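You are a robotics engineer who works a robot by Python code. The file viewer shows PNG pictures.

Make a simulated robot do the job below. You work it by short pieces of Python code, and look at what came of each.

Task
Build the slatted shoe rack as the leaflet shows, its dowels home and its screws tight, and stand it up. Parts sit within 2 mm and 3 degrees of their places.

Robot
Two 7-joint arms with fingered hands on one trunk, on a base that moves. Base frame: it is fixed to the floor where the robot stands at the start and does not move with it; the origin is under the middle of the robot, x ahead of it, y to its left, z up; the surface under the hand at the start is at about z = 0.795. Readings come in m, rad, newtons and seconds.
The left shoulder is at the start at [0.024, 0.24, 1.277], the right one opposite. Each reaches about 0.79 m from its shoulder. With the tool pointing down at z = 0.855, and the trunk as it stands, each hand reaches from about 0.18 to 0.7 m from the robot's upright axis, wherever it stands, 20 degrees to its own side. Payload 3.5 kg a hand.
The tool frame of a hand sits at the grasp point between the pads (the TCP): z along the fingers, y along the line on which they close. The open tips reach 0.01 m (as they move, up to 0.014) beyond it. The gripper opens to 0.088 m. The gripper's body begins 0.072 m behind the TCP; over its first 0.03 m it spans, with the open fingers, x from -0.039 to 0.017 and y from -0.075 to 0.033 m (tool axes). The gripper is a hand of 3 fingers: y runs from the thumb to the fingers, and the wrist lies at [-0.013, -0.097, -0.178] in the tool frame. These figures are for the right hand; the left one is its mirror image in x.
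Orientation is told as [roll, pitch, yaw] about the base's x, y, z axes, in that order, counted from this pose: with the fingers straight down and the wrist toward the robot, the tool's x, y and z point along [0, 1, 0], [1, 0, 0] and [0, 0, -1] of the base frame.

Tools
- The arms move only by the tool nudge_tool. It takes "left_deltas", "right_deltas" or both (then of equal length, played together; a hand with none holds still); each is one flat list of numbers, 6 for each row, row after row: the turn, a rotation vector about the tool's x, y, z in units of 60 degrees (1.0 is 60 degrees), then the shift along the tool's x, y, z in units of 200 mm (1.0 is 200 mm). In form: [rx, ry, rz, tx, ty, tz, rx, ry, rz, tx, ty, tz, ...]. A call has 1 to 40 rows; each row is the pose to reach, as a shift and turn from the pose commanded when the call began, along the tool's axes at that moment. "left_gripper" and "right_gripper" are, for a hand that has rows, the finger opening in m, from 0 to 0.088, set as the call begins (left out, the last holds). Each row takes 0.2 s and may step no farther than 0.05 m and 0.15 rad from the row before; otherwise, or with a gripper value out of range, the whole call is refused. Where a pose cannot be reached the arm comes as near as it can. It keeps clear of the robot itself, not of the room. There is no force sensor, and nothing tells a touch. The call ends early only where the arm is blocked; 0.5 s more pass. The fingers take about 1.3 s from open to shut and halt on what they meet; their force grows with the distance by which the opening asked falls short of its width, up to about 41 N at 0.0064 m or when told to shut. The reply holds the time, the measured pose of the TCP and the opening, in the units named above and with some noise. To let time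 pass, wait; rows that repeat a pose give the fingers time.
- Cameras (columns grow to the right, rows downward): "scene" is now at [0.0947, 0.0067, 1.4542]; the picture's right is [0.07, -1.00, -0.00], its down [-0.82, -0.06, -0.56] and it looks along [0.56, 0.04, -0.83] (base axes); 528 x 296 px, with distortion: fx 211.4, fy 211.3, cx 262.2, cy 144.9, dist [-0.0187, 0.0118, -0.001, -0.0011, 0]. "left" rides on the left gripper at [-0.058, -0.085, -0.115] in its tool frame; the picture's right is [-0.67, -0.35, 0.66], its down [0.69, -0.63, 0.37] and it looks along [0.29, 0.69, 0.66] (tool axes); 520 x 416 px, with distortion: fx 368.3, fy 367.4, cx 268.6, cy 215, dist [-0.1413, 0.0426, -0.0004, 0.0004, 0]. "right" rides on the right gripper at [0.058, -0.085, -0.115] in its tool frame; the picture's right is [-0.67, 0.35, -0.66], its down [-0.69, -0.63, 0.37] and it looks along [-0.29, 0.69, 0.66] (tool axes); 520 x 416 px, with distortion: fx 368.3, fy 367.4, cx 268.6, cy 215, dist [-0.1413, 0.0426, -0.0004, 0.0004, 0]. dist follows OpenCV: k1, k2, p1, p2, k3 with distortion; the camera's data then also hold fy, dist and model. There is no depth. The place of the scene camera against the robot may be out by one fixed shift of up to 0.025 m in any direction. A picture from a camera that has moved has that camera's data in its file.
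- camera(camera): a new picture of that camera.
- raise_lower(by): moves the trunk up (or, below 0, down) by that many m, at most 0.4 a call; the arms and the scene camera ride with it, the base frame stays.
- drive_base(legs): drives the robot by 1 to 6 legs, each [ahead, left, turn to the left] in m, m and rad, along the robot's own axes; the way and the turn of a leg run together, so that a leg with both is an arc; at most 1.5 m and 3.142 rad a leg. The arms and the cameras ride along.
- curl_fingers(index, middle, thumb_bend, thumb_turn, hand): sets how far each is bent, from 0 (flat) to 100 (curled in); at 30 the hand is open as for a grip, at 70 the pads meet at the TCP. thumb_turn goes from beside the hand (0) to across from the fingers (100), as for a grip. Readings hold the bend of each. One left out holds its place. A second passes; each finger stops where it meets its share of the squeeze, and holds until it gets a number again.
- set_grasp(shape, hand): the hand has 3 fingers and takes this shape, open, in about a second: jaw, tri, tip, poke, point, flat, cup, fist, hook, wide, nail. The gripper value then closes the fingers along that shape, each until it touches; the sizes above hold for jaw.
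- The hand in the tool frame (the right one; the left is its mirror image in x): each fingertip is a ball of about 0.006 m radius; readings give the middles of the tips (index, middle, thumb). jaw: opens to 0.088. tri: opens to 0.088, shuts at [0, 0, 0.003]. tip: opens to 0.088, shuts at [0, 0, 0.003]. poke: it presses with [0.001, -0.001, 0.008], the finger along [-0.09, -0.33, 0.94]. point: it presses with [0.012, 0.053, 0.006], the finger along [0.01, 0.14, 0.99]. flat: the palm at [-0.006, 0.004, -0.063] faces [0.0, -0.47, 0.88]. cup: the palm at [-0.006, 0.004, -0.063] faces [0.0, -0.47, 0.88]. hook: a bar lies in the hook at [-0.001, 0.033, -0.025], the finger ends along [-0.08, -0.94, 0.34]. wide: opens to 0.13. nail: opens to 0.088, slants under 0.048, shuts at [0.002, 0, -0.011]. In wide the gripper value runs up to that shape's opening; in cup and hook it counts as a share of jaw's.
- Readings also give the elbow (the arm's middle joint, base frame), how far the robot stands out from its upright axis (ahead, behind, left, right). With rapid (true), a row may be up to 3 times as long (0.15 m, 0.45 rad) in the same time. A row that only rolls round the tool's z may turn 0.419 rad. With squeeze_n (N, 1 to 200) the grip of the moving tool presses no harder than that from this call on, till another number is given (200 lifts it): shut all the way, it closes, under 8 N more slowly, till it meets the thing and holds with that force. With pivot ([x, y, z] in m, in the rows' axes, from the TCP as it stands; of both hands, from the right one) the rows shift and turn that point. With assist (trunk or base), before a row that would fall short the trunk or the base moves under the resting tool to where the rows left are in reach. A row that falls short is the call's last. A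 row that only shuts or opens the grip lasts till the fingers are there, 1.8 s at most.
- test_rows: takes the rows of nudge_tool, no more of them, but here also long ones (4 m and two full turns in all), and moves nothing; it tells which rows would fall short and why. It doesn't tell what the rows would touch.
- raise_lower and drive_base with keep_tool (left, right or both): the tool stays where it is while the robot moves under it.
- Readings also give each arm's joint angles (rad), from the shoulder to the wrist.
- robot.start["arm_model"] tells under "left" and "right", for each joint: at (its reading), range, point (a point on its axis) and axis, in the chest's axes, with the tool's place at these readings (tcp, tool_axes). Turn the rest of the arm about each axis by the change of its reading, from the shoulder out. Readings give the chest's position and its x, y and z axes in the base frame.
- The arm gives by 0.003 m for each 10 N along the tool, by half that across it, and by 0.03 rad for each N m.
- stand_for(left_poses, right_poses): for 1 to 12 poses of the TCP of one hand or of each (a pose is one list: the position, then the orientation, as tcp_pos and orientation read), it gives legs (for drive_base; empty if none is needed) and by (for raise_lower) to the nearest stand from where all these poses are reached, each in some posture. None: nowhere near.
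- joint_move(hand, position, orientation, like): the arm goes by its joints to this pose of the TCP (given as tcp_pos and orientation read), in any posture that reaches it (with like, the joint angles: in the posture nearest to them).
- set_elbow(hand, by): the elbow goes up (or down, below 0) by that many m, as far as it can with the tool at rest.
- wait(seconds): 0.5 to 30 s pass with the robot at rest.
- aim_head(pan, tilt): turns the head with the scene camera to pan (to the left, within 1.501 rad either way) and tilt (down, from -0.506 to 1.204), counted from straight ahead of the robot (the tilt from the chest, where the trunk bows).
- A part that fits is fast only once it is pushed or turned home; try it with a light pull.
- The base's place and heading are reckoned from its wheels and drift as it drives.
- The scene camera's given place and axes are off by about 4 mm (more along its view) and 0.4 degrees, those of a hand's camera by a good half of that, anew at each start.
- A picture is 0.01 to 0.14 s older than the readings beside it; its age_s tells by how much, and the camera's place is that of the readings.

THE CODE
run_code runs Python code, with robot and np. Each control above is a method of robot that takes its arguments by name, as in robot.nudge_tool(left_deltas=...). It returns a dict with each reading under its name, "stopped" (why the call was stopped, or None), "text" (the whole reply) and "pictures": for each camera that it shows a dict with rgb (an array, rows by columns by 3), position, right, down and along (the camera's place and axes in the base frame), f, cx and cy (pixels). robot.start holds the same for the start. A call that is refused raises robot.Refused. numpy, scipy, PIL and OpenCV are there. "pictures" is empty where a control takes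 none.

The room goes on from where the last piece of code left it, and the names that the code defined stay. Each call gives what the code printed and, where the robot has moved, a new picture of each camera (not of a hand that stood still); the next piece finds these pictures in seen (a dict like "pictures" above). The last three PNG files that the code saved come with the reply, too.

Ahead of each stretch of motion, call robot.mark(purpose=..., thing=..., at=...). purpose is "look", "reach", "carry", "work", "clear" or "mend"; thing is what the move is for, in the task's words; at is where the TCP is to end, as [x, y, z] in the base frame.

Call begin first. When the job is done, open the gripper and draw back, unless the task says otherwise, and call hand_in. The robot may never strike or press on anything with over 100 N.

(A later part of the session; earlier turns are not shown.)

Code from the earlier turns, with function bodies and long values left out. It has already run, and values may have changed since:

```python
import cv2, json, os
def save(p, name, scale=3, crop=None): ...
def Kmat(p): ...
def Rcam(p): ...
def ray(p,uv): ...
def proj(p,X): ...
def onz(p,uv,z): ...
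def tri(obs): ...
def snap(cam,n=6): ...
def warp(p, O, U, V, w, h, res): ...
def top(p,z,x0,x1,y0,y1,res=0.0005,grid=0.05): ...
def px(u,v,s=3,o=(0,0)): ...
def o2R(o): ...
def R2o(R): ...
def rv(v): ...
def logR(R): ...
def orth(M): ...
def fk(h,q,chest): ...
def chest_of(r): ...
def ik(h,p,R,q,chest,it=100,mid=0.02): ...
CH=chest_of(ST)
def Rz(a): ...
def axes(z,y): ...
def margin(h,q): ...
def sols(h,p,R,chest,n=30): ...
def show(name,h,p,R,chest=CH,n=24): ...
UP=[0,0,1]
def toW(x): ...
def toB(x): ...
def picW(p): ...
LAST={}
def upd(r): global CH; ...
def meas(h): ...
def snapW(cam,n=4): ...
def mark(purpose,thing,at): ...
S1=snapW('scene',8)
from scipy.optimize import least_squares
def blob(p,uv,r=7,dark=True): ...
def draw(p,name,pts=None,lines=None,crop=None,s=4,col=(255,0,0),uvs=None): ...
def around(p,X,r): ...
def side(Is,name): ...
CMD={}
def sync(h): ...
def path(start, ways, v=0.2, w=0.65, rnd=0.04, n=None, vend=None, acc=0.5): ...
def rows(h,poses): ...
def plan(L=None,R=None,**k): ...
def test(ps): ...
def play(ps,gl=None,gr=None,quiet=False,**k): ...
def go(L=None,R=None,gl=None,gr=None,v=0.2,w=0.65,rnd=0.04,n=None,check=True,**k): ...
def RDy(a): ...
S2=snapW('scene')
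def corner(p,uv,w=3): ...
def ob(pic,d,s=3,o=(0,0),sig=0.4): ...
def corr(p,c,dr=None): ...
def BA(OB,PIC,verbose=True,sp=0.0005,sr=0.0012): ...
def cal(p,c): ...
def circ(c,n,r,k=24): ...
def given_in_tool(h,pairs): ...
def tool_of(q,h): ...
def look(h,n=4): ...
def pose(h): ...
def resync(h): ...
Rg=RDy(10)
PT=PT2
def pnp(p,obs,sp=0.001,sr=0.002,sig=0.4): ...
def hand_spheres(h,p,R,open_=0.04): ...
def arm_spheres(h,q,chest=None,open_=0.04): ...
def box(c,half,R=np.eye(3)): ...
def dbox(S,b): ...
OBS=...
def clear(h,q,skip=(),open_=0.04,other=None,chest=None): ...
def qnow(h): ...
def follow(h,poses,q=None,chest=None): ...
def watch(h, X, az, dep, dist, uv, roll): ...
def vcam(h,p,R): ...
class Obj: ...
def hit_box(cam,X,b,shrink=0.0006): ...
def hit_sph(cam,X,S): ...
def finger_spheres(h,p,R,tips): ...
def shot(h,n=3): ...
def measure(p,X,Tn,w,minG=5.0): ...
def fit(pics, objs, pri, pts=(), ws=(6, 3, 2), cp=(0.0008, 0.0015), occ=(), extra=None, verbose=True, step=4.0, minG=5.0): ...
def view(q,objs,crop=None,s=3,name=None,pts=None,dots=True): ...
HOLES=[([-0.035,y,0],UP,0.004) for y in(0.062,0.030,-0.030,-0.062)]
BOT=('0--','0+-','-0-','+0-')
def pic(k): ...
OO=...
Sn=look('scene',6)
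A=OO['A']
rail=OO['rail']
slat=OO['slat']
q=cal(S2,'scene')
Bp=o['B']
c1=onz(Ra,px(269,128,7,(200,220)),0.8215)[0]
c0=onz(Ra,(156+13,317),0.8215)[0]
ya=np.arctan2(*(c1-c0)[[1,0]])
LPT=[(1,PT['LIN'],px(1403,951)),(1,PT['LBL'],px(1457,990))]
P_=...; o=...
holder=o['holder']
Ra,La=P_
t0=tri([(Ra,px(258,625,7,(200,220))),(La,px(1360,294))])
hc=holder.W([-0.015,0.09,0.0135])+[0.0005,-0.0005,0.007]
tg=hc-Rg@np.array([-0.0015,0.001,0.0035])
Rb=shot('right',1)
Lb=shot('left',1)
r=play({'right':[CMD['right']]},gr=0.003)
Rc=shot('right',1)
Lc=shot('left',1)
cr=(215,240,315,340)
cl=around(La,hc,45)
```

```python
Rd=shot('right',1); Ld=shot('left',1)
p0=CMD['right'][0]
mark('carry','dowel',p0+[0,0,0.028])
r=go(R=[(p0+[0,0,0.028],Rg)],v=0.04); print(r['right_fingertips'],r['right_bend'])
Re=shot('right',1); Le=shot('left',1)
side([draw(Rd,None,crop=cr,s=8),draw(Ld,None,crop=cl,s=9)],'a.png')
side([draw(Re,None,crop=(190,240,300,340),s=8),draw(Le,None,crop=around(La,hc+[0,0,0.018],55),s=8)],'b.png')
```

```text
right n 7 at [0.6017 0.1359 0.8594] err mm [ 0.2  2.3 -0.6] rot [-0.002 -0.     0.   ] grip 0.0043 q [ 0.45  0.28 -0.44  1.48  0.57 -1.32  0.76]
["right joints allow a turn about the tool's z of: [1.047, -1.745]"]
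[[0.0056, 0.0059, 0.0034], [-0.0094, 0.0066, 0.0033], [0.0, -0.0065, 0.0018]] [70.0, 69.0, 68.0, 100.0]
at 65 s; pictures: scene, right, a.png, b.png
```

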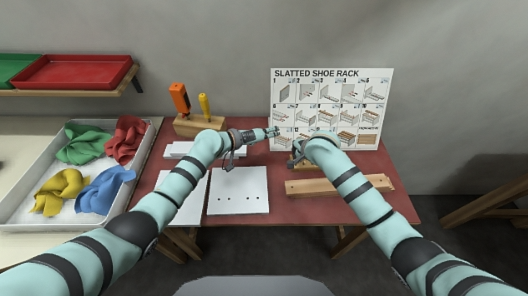

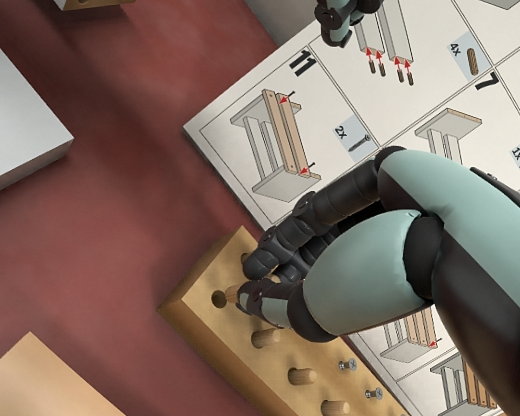

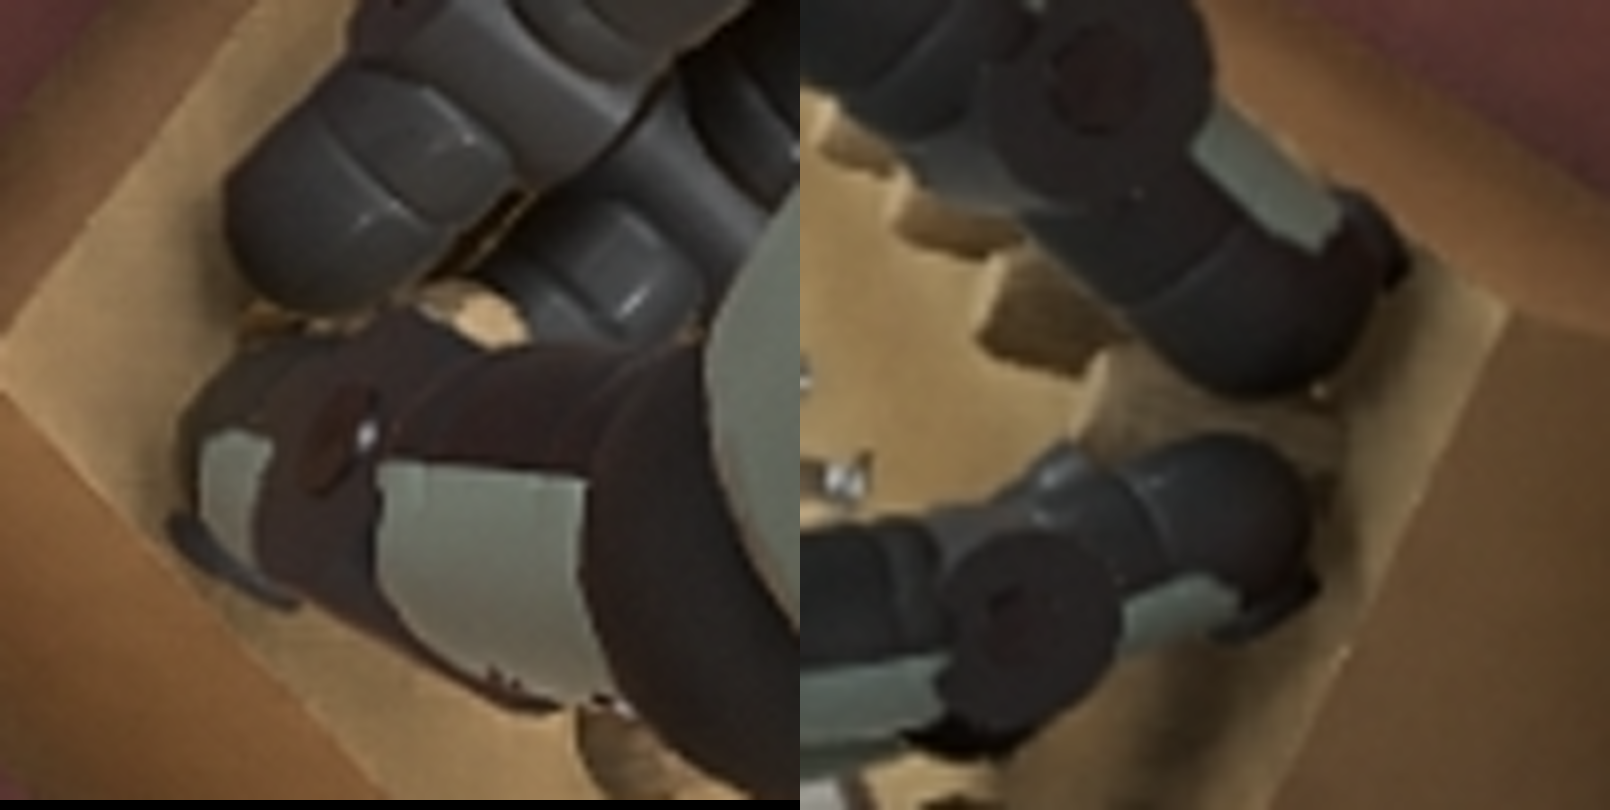

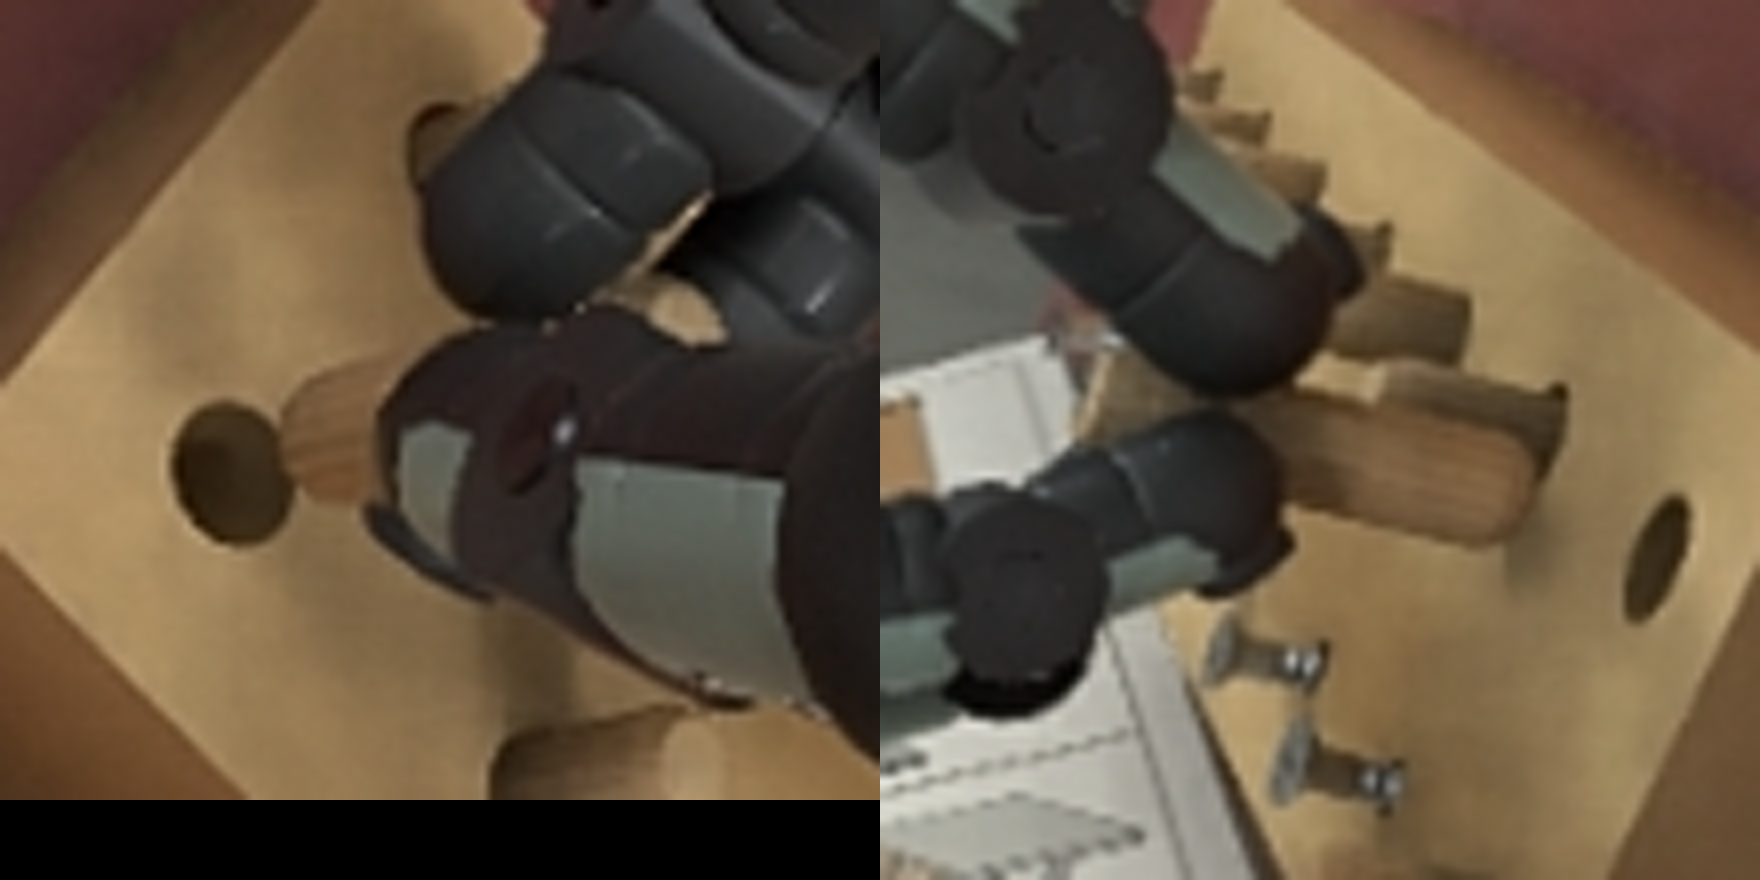

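```python
def find_watch(h,X,oth,azs,deps,dists,uvs,rolls,open_=0.074,minc=0.02,skip=(),top=8,q0=None):
    res=[]; q0=qnow(h) if q0 is None else q0
    for az in azs:
      for dep in deps:
        for dist in dists:
          for uv in uvs:
            for roll in rolls:
                p,R=watch(h,X,az,dep,dist,uv,roll); q,e=ik(h,p,R,q0,CH,40)
                if e>1e-3: continue
                c=min(clear(h,q,other=o,open_=open_,skip=skip) for o in oth)
                if c[0]>minc and margin(h,q)>0.25: res.append((np.abs(q-q0).sum()-20*min(c[0],0.04),(az,dep,dist,uv,roll),p,R,q,c))
    res.sort(key=lambda a:a[0])
    for r in res[:top]: print(r[1],r[2],r[3][:,2].round(2),r[4].round(2),r[5])
    return res
OBS['B']=Bp.box(); OBS['A']=A.box(); OBS['holder']=box(holder.p+[0,0,0.007],[0.03,0.105,0.021],holder.R)
Rh=RDy(20)
qs=[ik('right',A.hole(i)+[0,0,0.035],Rh,qnow('right'),CH)[0] for i in(0,1)]; print(qs)
res=find_watch('left',(A.hole(0)+A.hole(1))/2+[0,0,0.01],[arm_spheres('right',q,open_=0.005) for q in qs],(-80,-95),(20,28),(.19,.22),((330,90),(450,110),(420,170)),(0,25,45))
```

```text
[array([ 0.4206, -0.1756, -0.805 ,  1.3552,  0.1895, -1.4097,  1.0528]), array([ 0.3737, -0.0988, -0.7848,  1.4652,  0.2323, -1.4305,  1.0096])]
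(-95, 28, 0.22, (450, 110), 25) [0.5749 0.4455 0.8744] [ 0.24 -0.42 -0.88] [ 0.51  0.52 -0.33  1.07  2.17 -1.44 -1.41] (0.036, 'B')
(-95, 28, 0.19, (450, 110), 25) [0.5726 0.4191 0.8604] [ 0.24 -0.42 -0.88] [ 0.5   0.46 -0.35  1.06  2.12 -1.38 -1.43] (0.021, 'B')
(-80, 28, 0.22, (450, 110), 25) [0.5531 0.4677 0.8744] [ 0.34 -0.34 -0.88] [ 0.28  0.59 -0.29  1.39  1.99 -1.11 -1.28] (0.036, 'B')
(-80, 28, 0.19, (450, 110), 25) [0.5577 0.4416 0.8604] [ 0.34 -0.34 -0.88] [ 0.3   0.52 -0.32  1.35  1.93 -1.08 -1.3 ] (0.021, 'B')
(-95, 20, 0.22, (450, 110), 45) [0.5663 0.4426 0.8908] [ 0.41 -0.6  -0.69] [ 0.45  0.47 -0.22  1.04  2.37 -1.6  -1.78] (0.021, 'other')
(-80, 20, 0.22, (450, 110), 45) [0.5455 0.4626 0.8908] [ 0.55 -0.47 -0.69] [ 0.21  0.5  -0.16  1.37  2.2  -1.24 -1.75] (0.021, 'other')
at 65 s; pictures: none, as the robot has not moved
```

```python
def checkplan(ps,op={'left':0.074,'right':0.01},skip=(),chest=None):
    Q={h:follow(h,ps[h],chest=chest) for h in ps}; N=len(next(iter(ps.values()))); out={h:[] for h in ps}
    for i in range(N):
        q={h:(Q[h][0][i] if h in ps else qnow(h)) for h in('left','right')}
        for h in ps:
            o='left' if h=='right' else 'right'
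            out[h].append(clear(h,q[h],skip=skip,open_=op[h],other=arm_spheres(o,q[o],chest,open_=op[o]),chest=chest))
    for h in ps: print(h,'ik err',Q[h][1].max().round(4),'max dq',np.abs(np.diff(Q[h][0],axis=0)).max(0).round(2) if N>1 else '','end',Q[h][0][-1].round(2),[(int(c*1e3),k[:2]) for c,k in out[h]])
    print(test(ps).split('\n')[0])
pw,Rw=res[0][2],res[0][3]
CMD['left']=(CMD['left'][0]+[0,-0.0005,-0.003],CMD['left'][1])
h0=A.hole(0); tg=h0+[0,0,0.010]-Rh@np.array([-0.002,0.002,0.027])
ps=plan(L=[(pw+[0.02,-0.05,0.035],Rw),(pw,Rw)],R=[(CMD['right'][0]+[-0.02,0.03,0.025],Rg),(tg+[0.015,-0.04,0.03],Rh),(tg,Rh)],v=0.18)
checkplan(ps)
```

```text
left ik err 0.0 max dq [0.03 0.08 0.02 0.06 0.07 0.11 0.11] end [ 0.51  0.51 -0.32  1.07  2.17 -1.44 -1.41] [(51, 'ot'), (48, 'ra'), (46, 'ot'), (44, 'ot'), (42, 'ot'), (42, 'ot'), (41, 'ot'), (40, 'ot'), (40, 'ot'), (38, 'B'), (36, 'B')]
right ik err 0.0001 max dq [0.01 0.06 0.05 0.08 0.06 0.08 0.05] end [ 0.43 -0.17 -0.83  1.37  0.21 -1.43  1.08] [(18, 'ho'), (30, 'ho'), (39, 'sl'), (42, 'sl'), (42, 'ot'), (42, 'ot'), (41, 'ot'), (40, 'ot'), (40, 'ot'), (31, 'A'), (27, 'A')]
every row is in reach
at 65 s; pictures: scene
```

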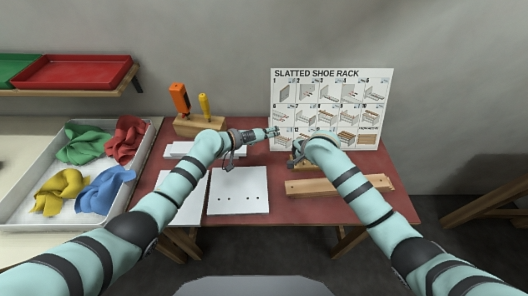

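```python
mark('carry','dowel',tg)
r=play(ps); print(r['right_fingertips'])
Rf=shot('right',2); Lf_=shot('left',2)
dw=Obj('dowel',CMD['right'][0]+Rh@np.array([-0.002,0.002,0.012]),np.eye(3),[0.008,0.001,0.030],kind='cyl')
o,P_=fit([Rf,Lf_],[A,Bp],{},ws=(8,5,3,2),cp=(0.001,0.002)); Rf,Lf_=P_
side([view(Rf,[A,dw],s=1.8),view(Lf_,[A,dw],s=1.8)],'a.png')
side([view(q,[A,dw],crop=around(q,h0+[0,0,0.015],50),s=9) for q in P_],'b.png')
```

```text
left n 11 at [0.5761 0.4463 0.8753] err mm [1.2 0.8 0.9] rot [ 0.003 -0.001 -0.003] grip 0.0736 q [ 0.5   0.52 -0.33  1.1   2.15 -1.44 -1.39]
right n 11 at [0.4763 0.393  0.8482] err mm [-0.4  2.3 -0.9] rot [-0.006 -0.001 -0.002] grip 0.0049 q [ 0.61 -0.04 -1.03  1.38  0.4  -1.48  1.34]
["left joints allow a turn about the tool's z of: [2.967, -2.269]", "right joints allow a turn about the tool's z of: [0.175, -1.92]"]
[[0.0056, 0.0059, 0.0034], [-0.009, 0.0078, 0.0017], [0.0009, -0.0054, 0.0018]]
n 374 rms px 0.29
  cam right [-1.4 -0.1  0.5  0.4  4.5  1.3]
  cam left [-0.1  2.9  1.7  4.   2.5  0.4]
at 68 s; pictures: scene, right, left, a.png, b.png
```

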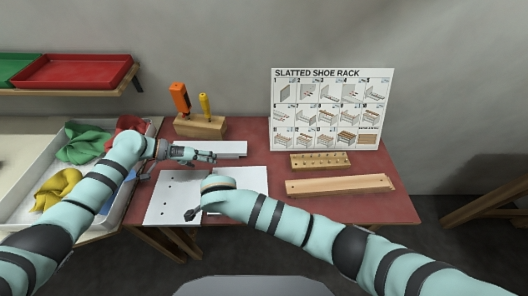

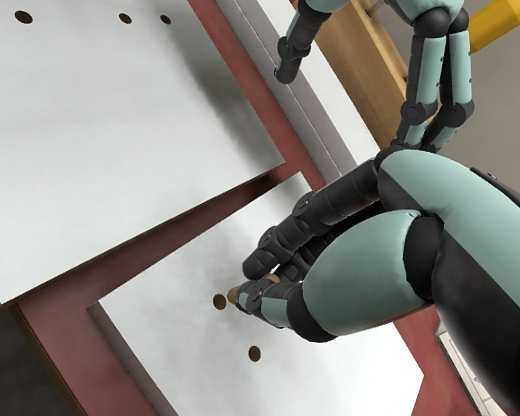

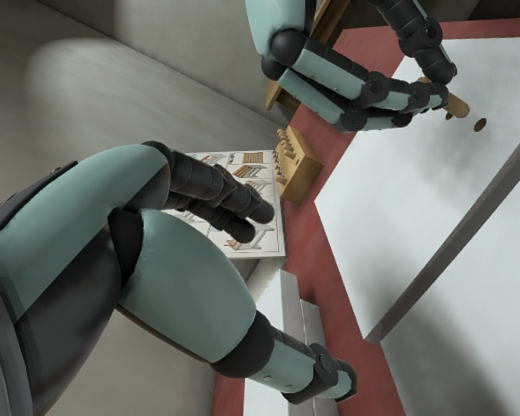

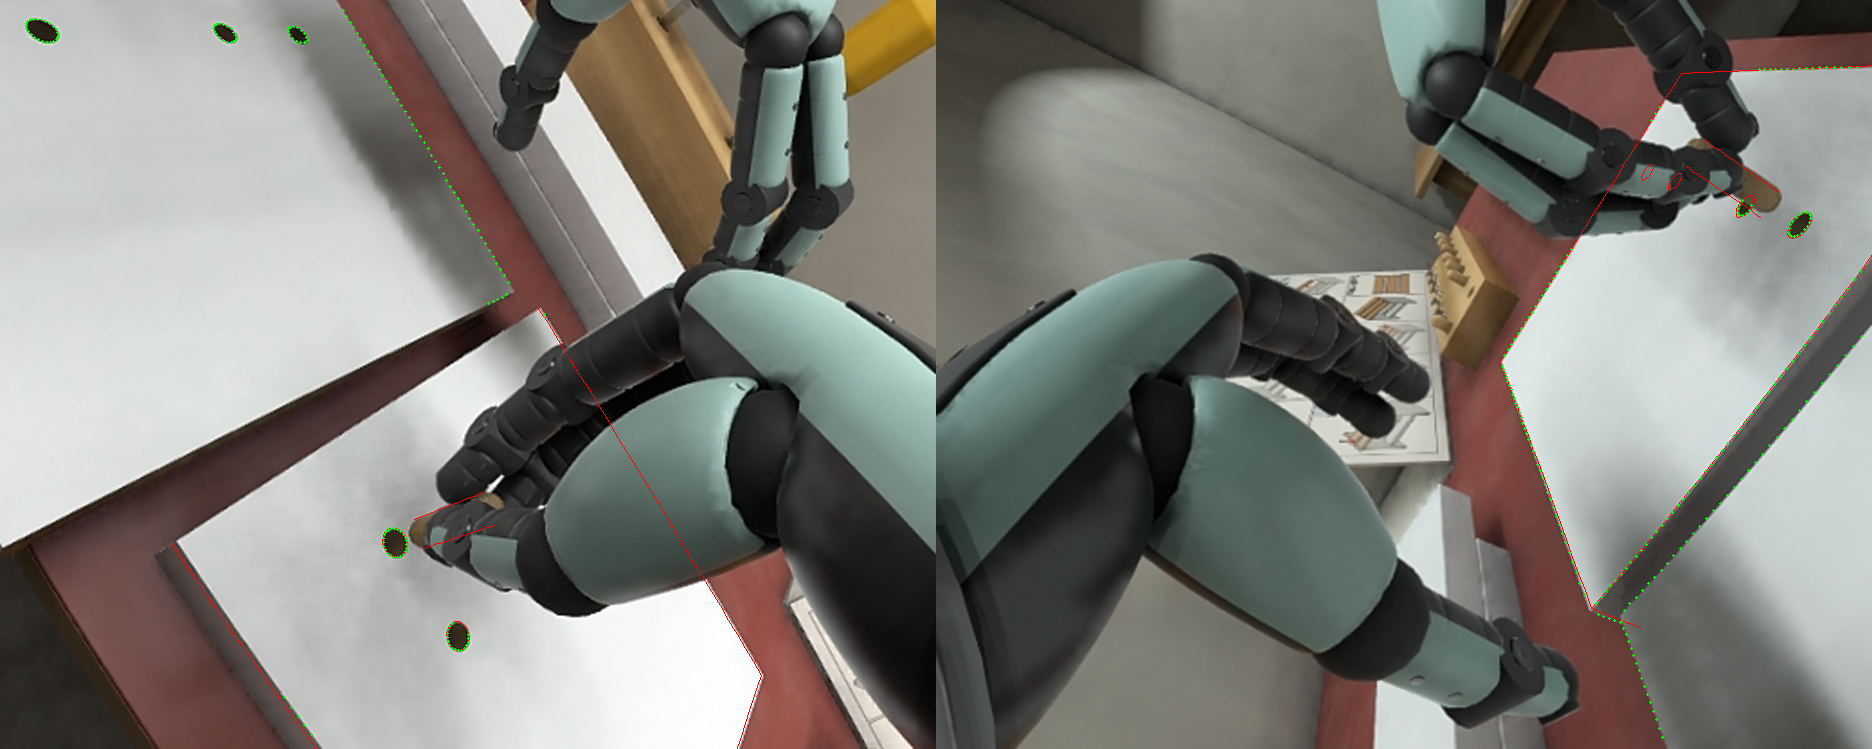

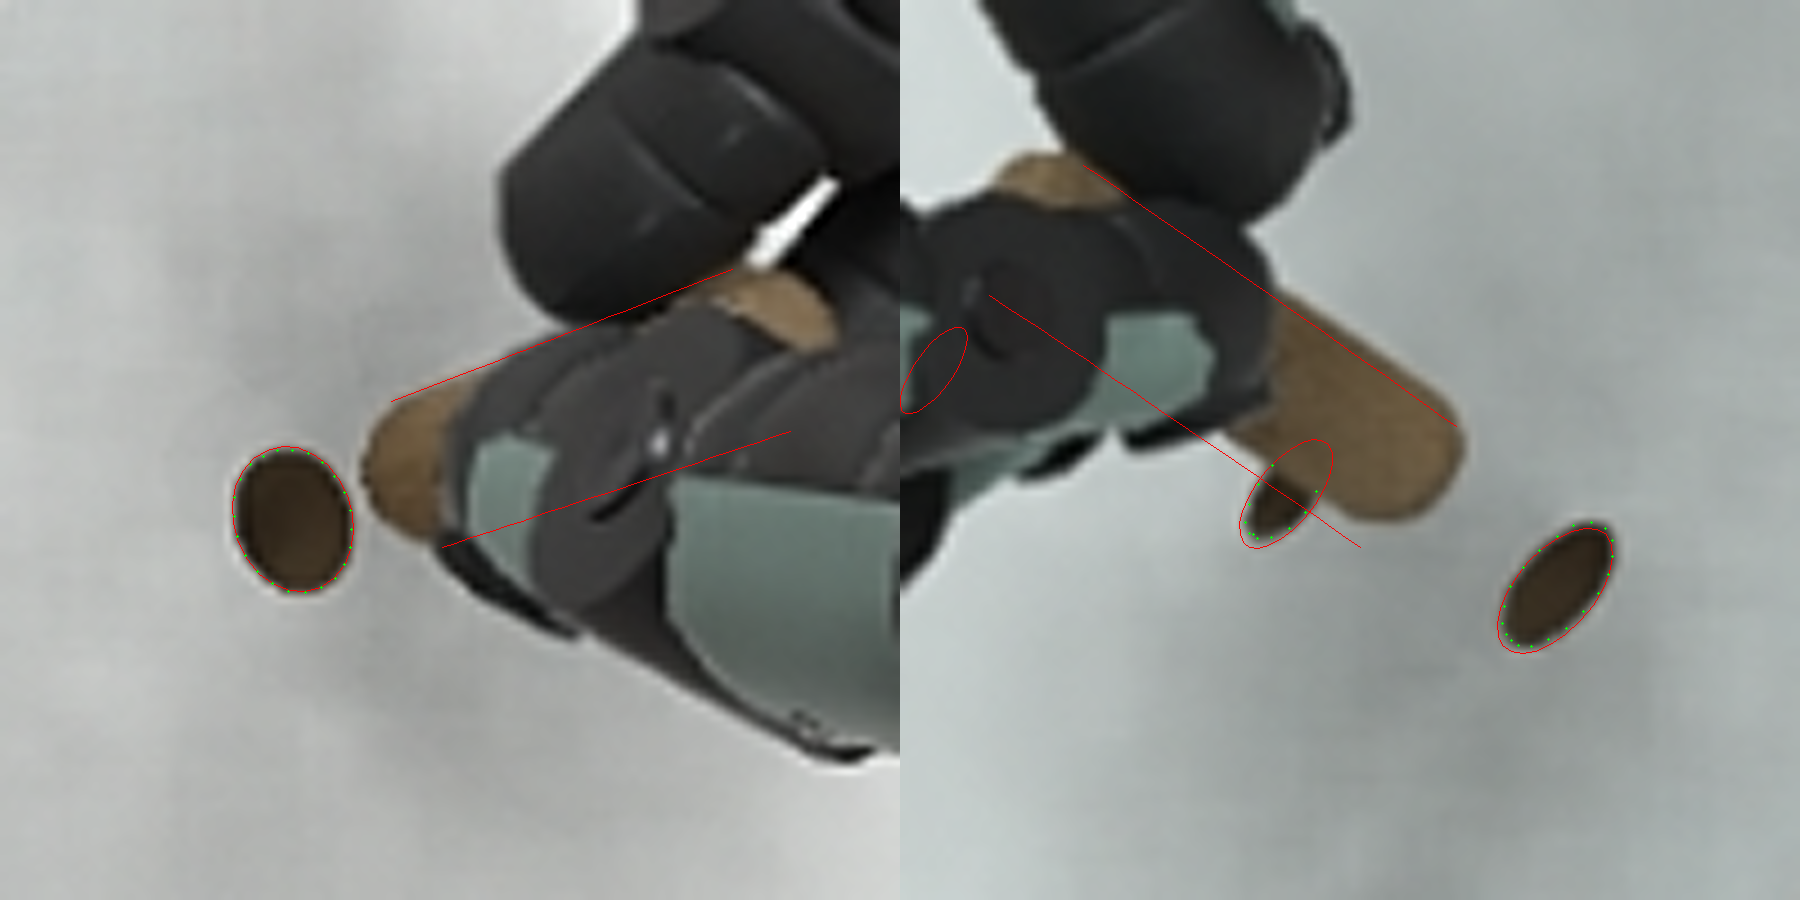

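```python
DPROF=[(0.0029,-0.015),(0.0039,-0.0137),(0.0039,0.0137),(0.0029,0.015)]
def hull3(q,p,R,prof):
    t=np.linspace(0,2*np.pi,48,endpoint=False); Xl=np.concatenate([np.c_[r*np.cos(t),r*np.sin(t),np.full(48,z)] for r,z in prof])
    uv=proj(q,p+Xl@R.T); idx=cv2.convexHull(uv.astype(np.float32),returnPoints=False)[:,0]
    Xh=Xl[idx]; uh=uv[idx]; Xh=np.r_[Xh,Xh[:1]]; uh=np.r_[uh,uh[:1]]; s=np.r_[0,np.cumsum(np.linalg.norm(np.diff(uh,axis=0),axis=1))]
    ss=np.arange(0,s[-1],1.0); f=lambda ss:np.stack([np.interp(ss,s,Xh[:,k],period=s[-1]) for k in range(3)],1)
    return f(ss),f(ss+.3)-f(ss-.3)
def samp(q,uv): 
    if 'f32' not in q: q['f32']=cv2.GaussianBlur(q['rgb'].astype(np.float32),(0,0),0.6)
    return cv2.remap(q['f32'],uv[:,:1].astype(np.float32),uv[:,1:].astype(np.float32),cv2.INTER_LINEAR,borderMode=cv2.BORDER_REPLICATE)[:,0]
def iswood(c): return (c[:,0]>1.28*c[:,2])&(c[:,0]>70)&(c[:,1]>0.62*c[:,0])
def fit_dowel(pics,p,R=np.eye(3),prof=DPROF,sp=(0.002,0.002,0.002),sr=0.08,ws=(5,3,2,1.5),zmin=None,pivot=0.008,ok_bg=None,verbose=True):
    p0=np.array(p); x=np.zeros(5); pv=p0+R@[0,0,pivot]; sg=np.r_[sp,sr,sr]
    def un(x):
        Q=rv([x[3],x[4],0]); return pv+x[:3]+Q@(p0-pv),Q@R
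    for w in ws:
        pp,RR=un(x); M=[]
        for q in pics:
            Xl,Tl=hull3(q,pp,RR,prof); X=pp+Xl@RR.T; m,nr,good,G=measure(q,X,Tl@RR.T,w,5)
            nr=nr*np.sign(((proj(q,X)-proj(q,pp+np.c_[0*Xl[:,:2],Xl[:,2]*.8]@RR.T))*nr).sum(1))[:,None]
            ci=samp(q,m-2*nr); co=samp(q,m+2*nr); lum=co.mean(1); li=ci.mean(1)
            bgok=(~iswood(co))&((lum>li+25)|((Xl[:,2]>prof[-2][1]-0.0005)&(lum<li-25)))
            if ok_bg is not None: bgok=ok_bg(q,X,Xl,ci,co)
            ok=good&iswood(ci)&bgok
            if zmin is not None: ok&=X[:,2]>zmin
            M.append((q,Xl[ok],m[ok],nr[ok])); q['uvs']=m[ok]
        def f(x):
            pp,RR=un(x); r=np.concatenate([((proj(q,pp+Xl@RR.T)-m)*nr).sum(1)/0.5 for q,Xl,m,nr in M]); c=max(1,w/2)
            return np.r_[np.sign(r)*c*np.sqrt(np.log1p((r/c)**2)),x/sg]
        s=least_squares(f,x,x_scale=sg); x=s.x
    pp,RR=un(x); sd=np.sqrt(np.diag(np.linalg.inv(s.jac.T@s.jac)))
    if verbose: print('dowel n',[len(m[1]) for m in M],'rms %.2f'%(0.5*np.sqrt(np.mean(s.fun**2))),'sd',(sd*1e3).round(1))
    return pp,RR
def show_dowel(pics,pp,RR,name,prof=DPROF,objs=(),r=45,s=9,more=()):
    Is=[]
    for q in pics:
        Xl,_=hull3(q,pp,RR,prof); Is.append(draw(q,None,lines=[pp+Xl@RR.T]+[l for o in objs for l in o.lines(q['position'])]+list(more),uvs=q.get('uvs'),crop=around(q,pp-[0,0,0.005],r),s=s))
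    side(Is,name)
def local_cam(q,holes,r=None):
    # shift the camera so that the given holes fall exactly on their blobs
    return q
o,P_=fit([Rf,Lf_],[A],{},ws=(2,1.5),cp=(0.001,0.002),step=8); Rf,Lf_=P_
pp,RR=fit_dowel(P_,dw.p+[0,0,0.001]); tip=pp-RR[:,2]*0.015
print('tip-hole mm',(tip-h0)*1e3,'axis',RR[:,2]); a=tool_of(Rf,'right'); print('tool',a[0]-CMD['right'][0],logR(a[1]@Rh.T),'in tool',a[1].T@(tip-a[0]),a[1].T@RR[:,2])
show_dowel(P_,pp,RR,'a.png',objs=[A])
```

```text
n 120 rms px 0.22
  cam right [ 0.  -0.1 -0.  -0.3 -0.3 -0.1]
  cam left [ 0.6  0.   0.4  0.7 -1.4 -0.9]
dowel n [49, 67] rms 0.32 sd [0.1 0.1 0.1 5.9 4.5]
tip-hole mm [-0.862   0.1998 11.291 ] axis [0.0056 0.0186 0.9998]
tool [-0.0007  0.0009 -0.0002] [-0.0058 -0.0044 -0.0044] in tool [-0.0024  0.0016  0.0255] [ 0.0086  0.0137 -0.9999]
at 68 s; pictures: a.png
```

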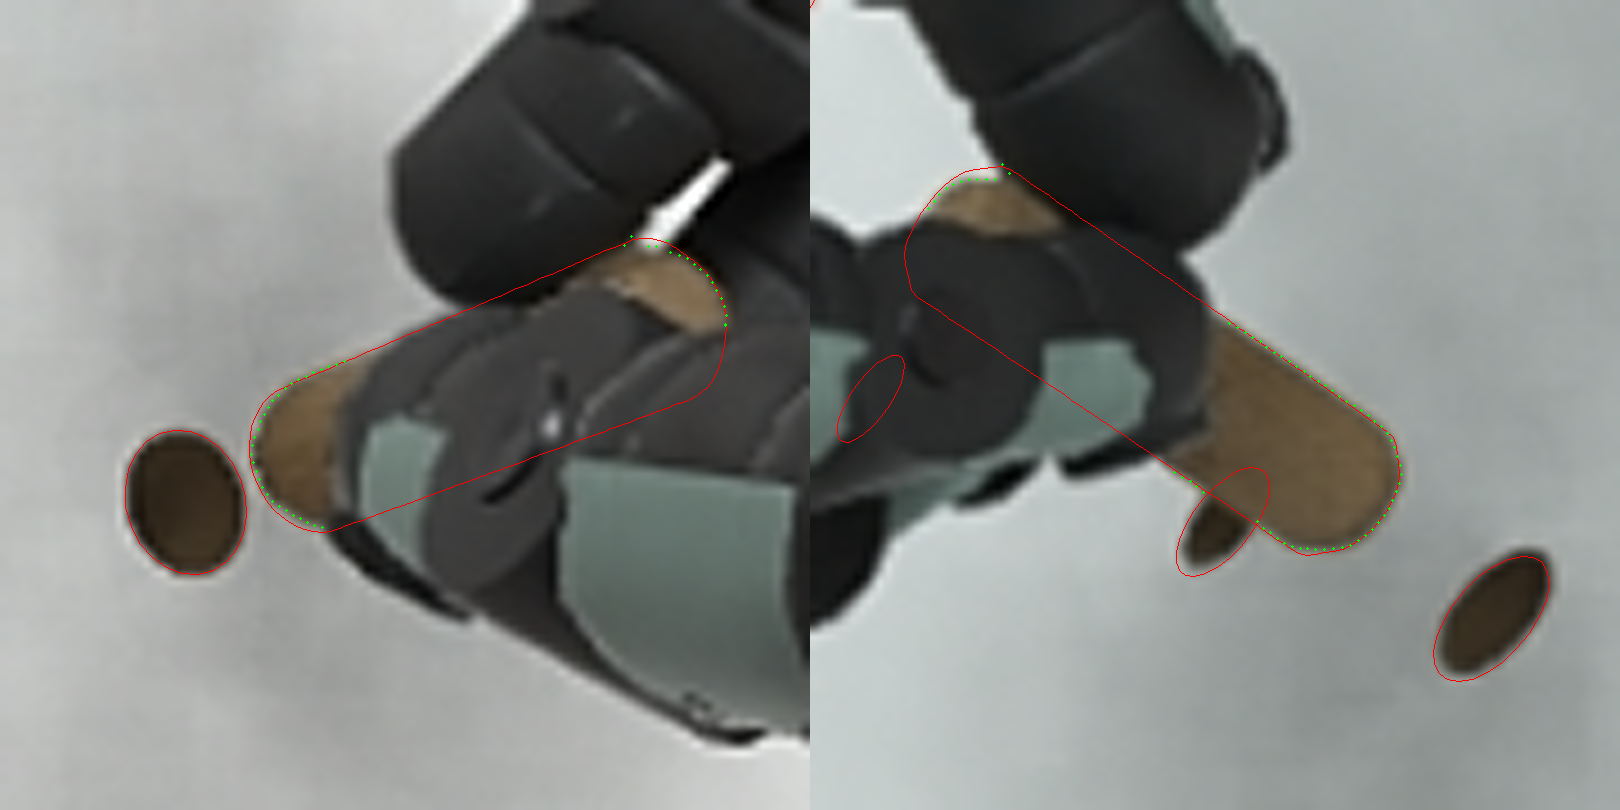

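```python
DPROF=[(0.0026,-0.015),(0.0039,-0.0132),(0.0039,0.0132),(0.0026,0.015)]
def hole_at(pics,X,r=None):
    ob_=[]
    for q in pics:
        rr=0.004*368/np.linalg.norm(X-q['position']); ob_.append((q,blob(q,proj(q,X)[0],int(rr+3))))
    return tri(ob_)
pp,RR=fit_dowel(P_,pp,RR,prof=DPROF,ws=(2,1.5)); tip=pp-RR[:,2]*0.015
hh=hole_at(P_,h0); print(hh,h0,onz(Rf,blob(Rf,proj(Rf,A.hole(1))[0],11),h0[2]),A.hole(1))
e=hh[0]-tip; print('to hole mm',e*1e3,RR[:,2])
p0=CMD['right'][0]; pz=p0+e
mark('work','dowel',pz-[0,0,0.007])
ps={'right':[(p0+e*[1,1,0.4],Rh),(p0+e*[1,1,0.75],Rh)]+[(pz-[0,0,d],Rh) for d in(-0.001,0.0005,0.002,0.0035,0.005,0.006,0.007)]}
r=play(ps); print(r['right_fingertips'])
Rg_=shot('right',1); Lg=shot('left',1); Lg=corr(Lg,np.array([0.5,2.9,2.1,4.7,1.1,-0.5])*1e-3)
o,P2=fit([Rg_,Lg],[A],{},ws=(6,3,2),cp=(0.001,0.002),step=8,occ=[Obj('d',hh[0]+[0,0,0.008],np.eye(3),[0.009,0,0.03],kind='cyl')])
show_dowel(P2,hh[0]+[0,0,0.008],np.eye(3),'a.png',prof=DPROF,objs=[A])
```

```text
dowel n [46, 66] rms 0.21 sd [0.1 0.1 0.1 5.7 3.7]
(array([0.4789, 0.3897, 0.8125]), [0.0003, 0.0003]) [0.4792 0.3896 0.8121] [[0.4803 0.3577 0.8121]] [0.4804 0.3576 0.8121]
to hole mm [  0.7319  -0.227  -10.8551] [0.0207 0.0056 0.9998]
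right n 9 at [0.4788 0.3929 0.8306] err mm [ 1.5  2.4 -0.7] rot [-0.006 -0.001 -0.002] grip 0.0049 q [ 0.65 -0.02 -1.1   1.31  0.4  -1.4   1.39]
["right joints allow a turn about the tool's z of: [0.349, -1.745]"]
[[0.0056, 0.0059, 0.0034], [-0.0094, 0.0061, 0.0021], [0.0008, -0.0073, 0.0012]]
n 89 rms px 0.24
  cam right [ 0.3  0.5  0.  -0.5  0.3  0.1]
  cam left [ 0.8 -1.4 -0.6 -2.5 -0.8 -1.9]
at 70 s; pictures: scene, right, a.png
```

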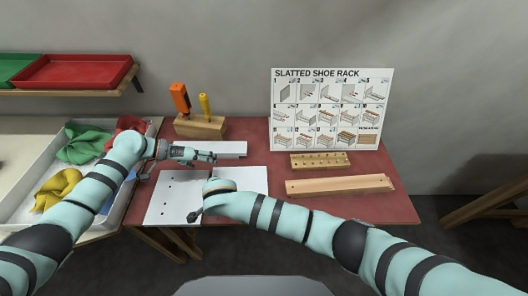

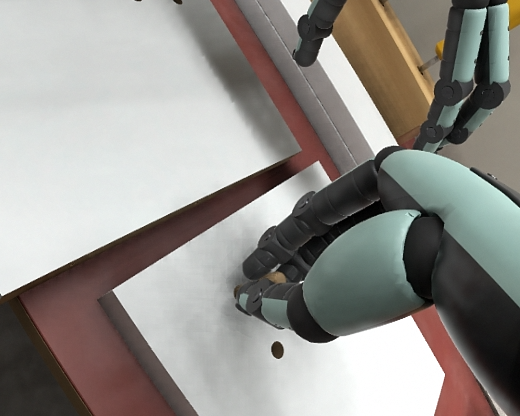

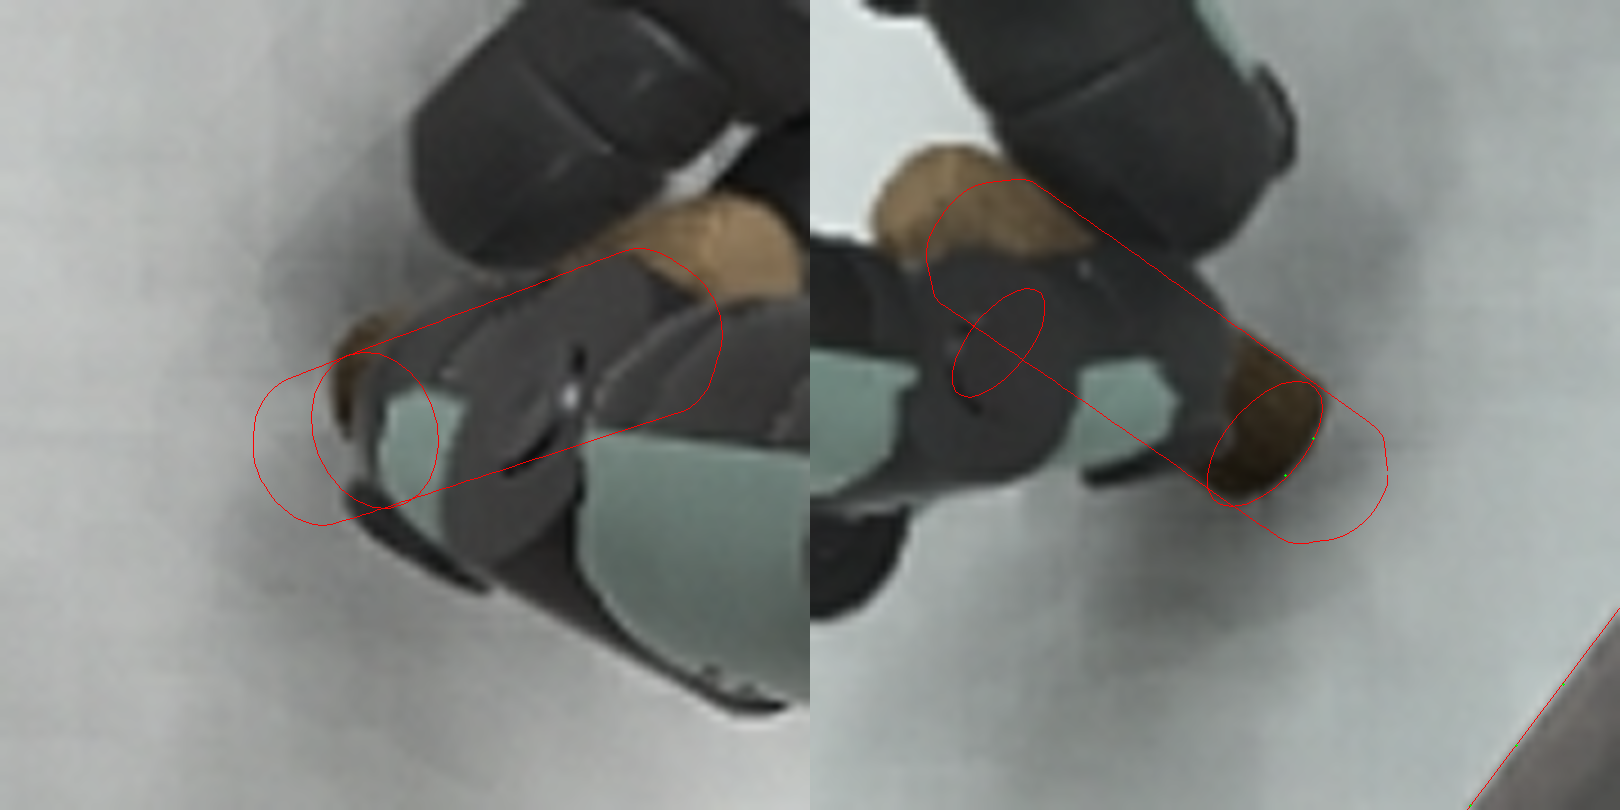

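```python
p0=CMD['right'][0]; off=np.array([-0.0007,0.0009,-0.0002])   # true minus commanded
TH_=np.array([0.0003,-0.0145,0.009])    # pressing point of the thumb at 16 mm opening
tgp=hh[0]+[0,0,0.027+0.005]-Rh@TH_-off; print(p0,tgp)
mark('work','dowel',tgp)
ps={'right':[(p0,Rh)]+path((p0,Rh),[([p0[0],p0[1],tgp[2]],Rh),(tgp,Rh)],v=0.08,rnd=0.006)}
r=play(ps,gr=0.016); print(r['right_fingertips'])
Rh_=shot('right',2); Lh=dict(Lf_); Lh['rgb']=shot('left',2)['rgb']; Lh.pop('f32')
Rh_.pop('S'); Rh_['S']=finger_spheres('right',*tool_of(Rh_,'right'),LAST['right_fingertips'])
Rh_['not']={('A','h0')}
o,P2=fit([Rh_],[A,Bp],{},ws=(6,3,2),cp=(0.001,0.002),step=8); Rh_=P2[0]
pp,RR=fit_dowel([Rh_,Lh],hh[0]+[0,0,0.012],prof=DPROF,zmin=hh[0][2]+0.004); print('top',(pp+RR[:,2]*0.015-hh[0])*1e3,RR[:,2])
a=tool_of(Rh_,'right'); print(a[0]-CMD['right'][0]); T=a[0]+np.array(LAST['right_fingertips'])@a[1].T
show_dowel([Rh_,Lh],pp,RR,'a.png',prof=DPROF,objs=[A],r=60,s=7,more=[circ(T[2],T[2]-q['position'],0.006) for q in(Lh,)])
```

```text
[0.4773 0.3906 0.8313] [0.4934 0.3935 0.8537]
right n 6 at [0.4951 0.3974 0.8523] err mm [ 1.7  3.9 -1.4] rot [-0.006 -0.001 -0.002] grip 0.0154 q [ 0.7  -0.02 -1.07  1.32  0.46 -1.44  1.37]
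["right joints allow a turn about the tool's z of: [0.349, -1.745]"]
[[0.0054, 0.0123, 0.0038], [-0.0099, 0.0136, 0.0039], [-0.0007, -0.0136, 0.0016]]
n 64 rms px 0.33
  cam right [-1.8  1.2  0.8 -1.   3.3  4.7]
dowel n [62, 84] rms 0.18 sd [0.  0.  0.1 5.1 4.5]
top [ 1.2015 -0.5451 26.4482] [ 0.0038 -0.002   1.    ]
[ 0.0003  0.0008 -0.0011]
at 73 s; pictures: scene, right, a.png
```

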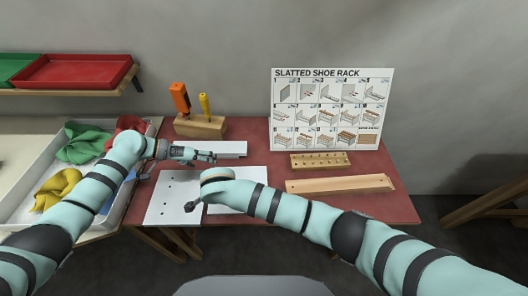

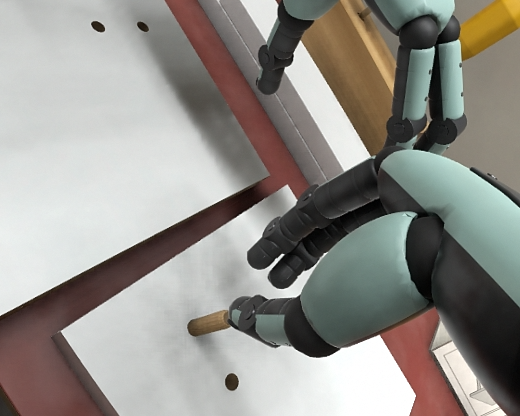

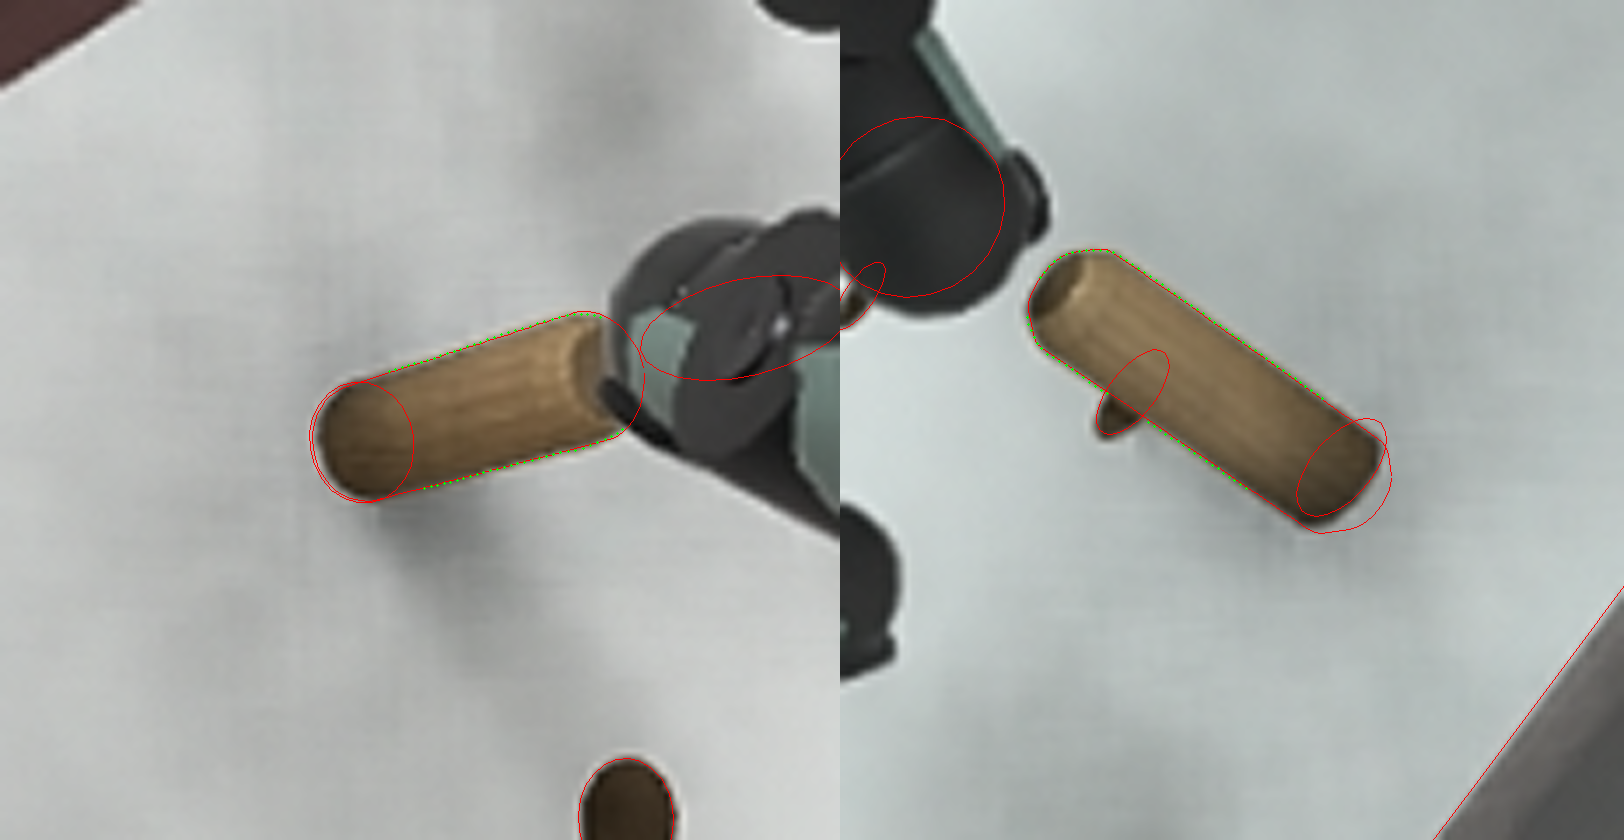

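```python
p0=CMD['right'][0]+[0.0005,-0.0003,0]
def dowel_top(q,base,hgt):
    pp,RR=fit_dowel([q],base+[0,0,hgt-0.015],prof=DPROF,zmin=base[2]+0.003,sp=(0.0005,0.0005,0.004),sr=0.01); return pp,RR
ims=[]
for dz in(0.017,0.023):
    r=go(R=[(p0-[0,0,dz],Rh)],v=0.025,check=False); print(r['right_fingertips'][2])
    q=dict(Lf_); q['rgb']=shot('left',2)['rgb']; q.pop('f32')
    ims.append(draw(q,None,crop=around(q,hh[0]+[0,0,0.015],50),s=8,lines=[circ(hh[0]+[0.0008,0,z],UP,0.0039) for z in(0,0.016,0.018,0.020)]))
side(ims,'a.png')
```

```text
right n 6 at [0.4953 0.3981 0.843 ] err mm [1.4 4.9 6.3] rot [-0.005  0.005 -0.001] grip 0.0158 q [ 0.7  -0.03 -1.08  1.27  0.45 -1.39  1.36]
["right joints allow a turn about the tool's z of: [0.349, -1.745]"]
[-0.0007, -0.0136, 0.0016]
right n 4 at [0.4949 0.3962 0.8398] err mm [1.  3.1 9.1] rot [-0.003  0.005 -0.001] grip 0.0149 q [ 0.7  -0.03 -1.08  1.26  0.45 -1.38  1.36]
["right joints allow a turn about the tool's z of: [0.349, -1.745]"]
[0.0002, -0.0118, 0.0019]
at 75 s; pictures: scene, right, a.png
```

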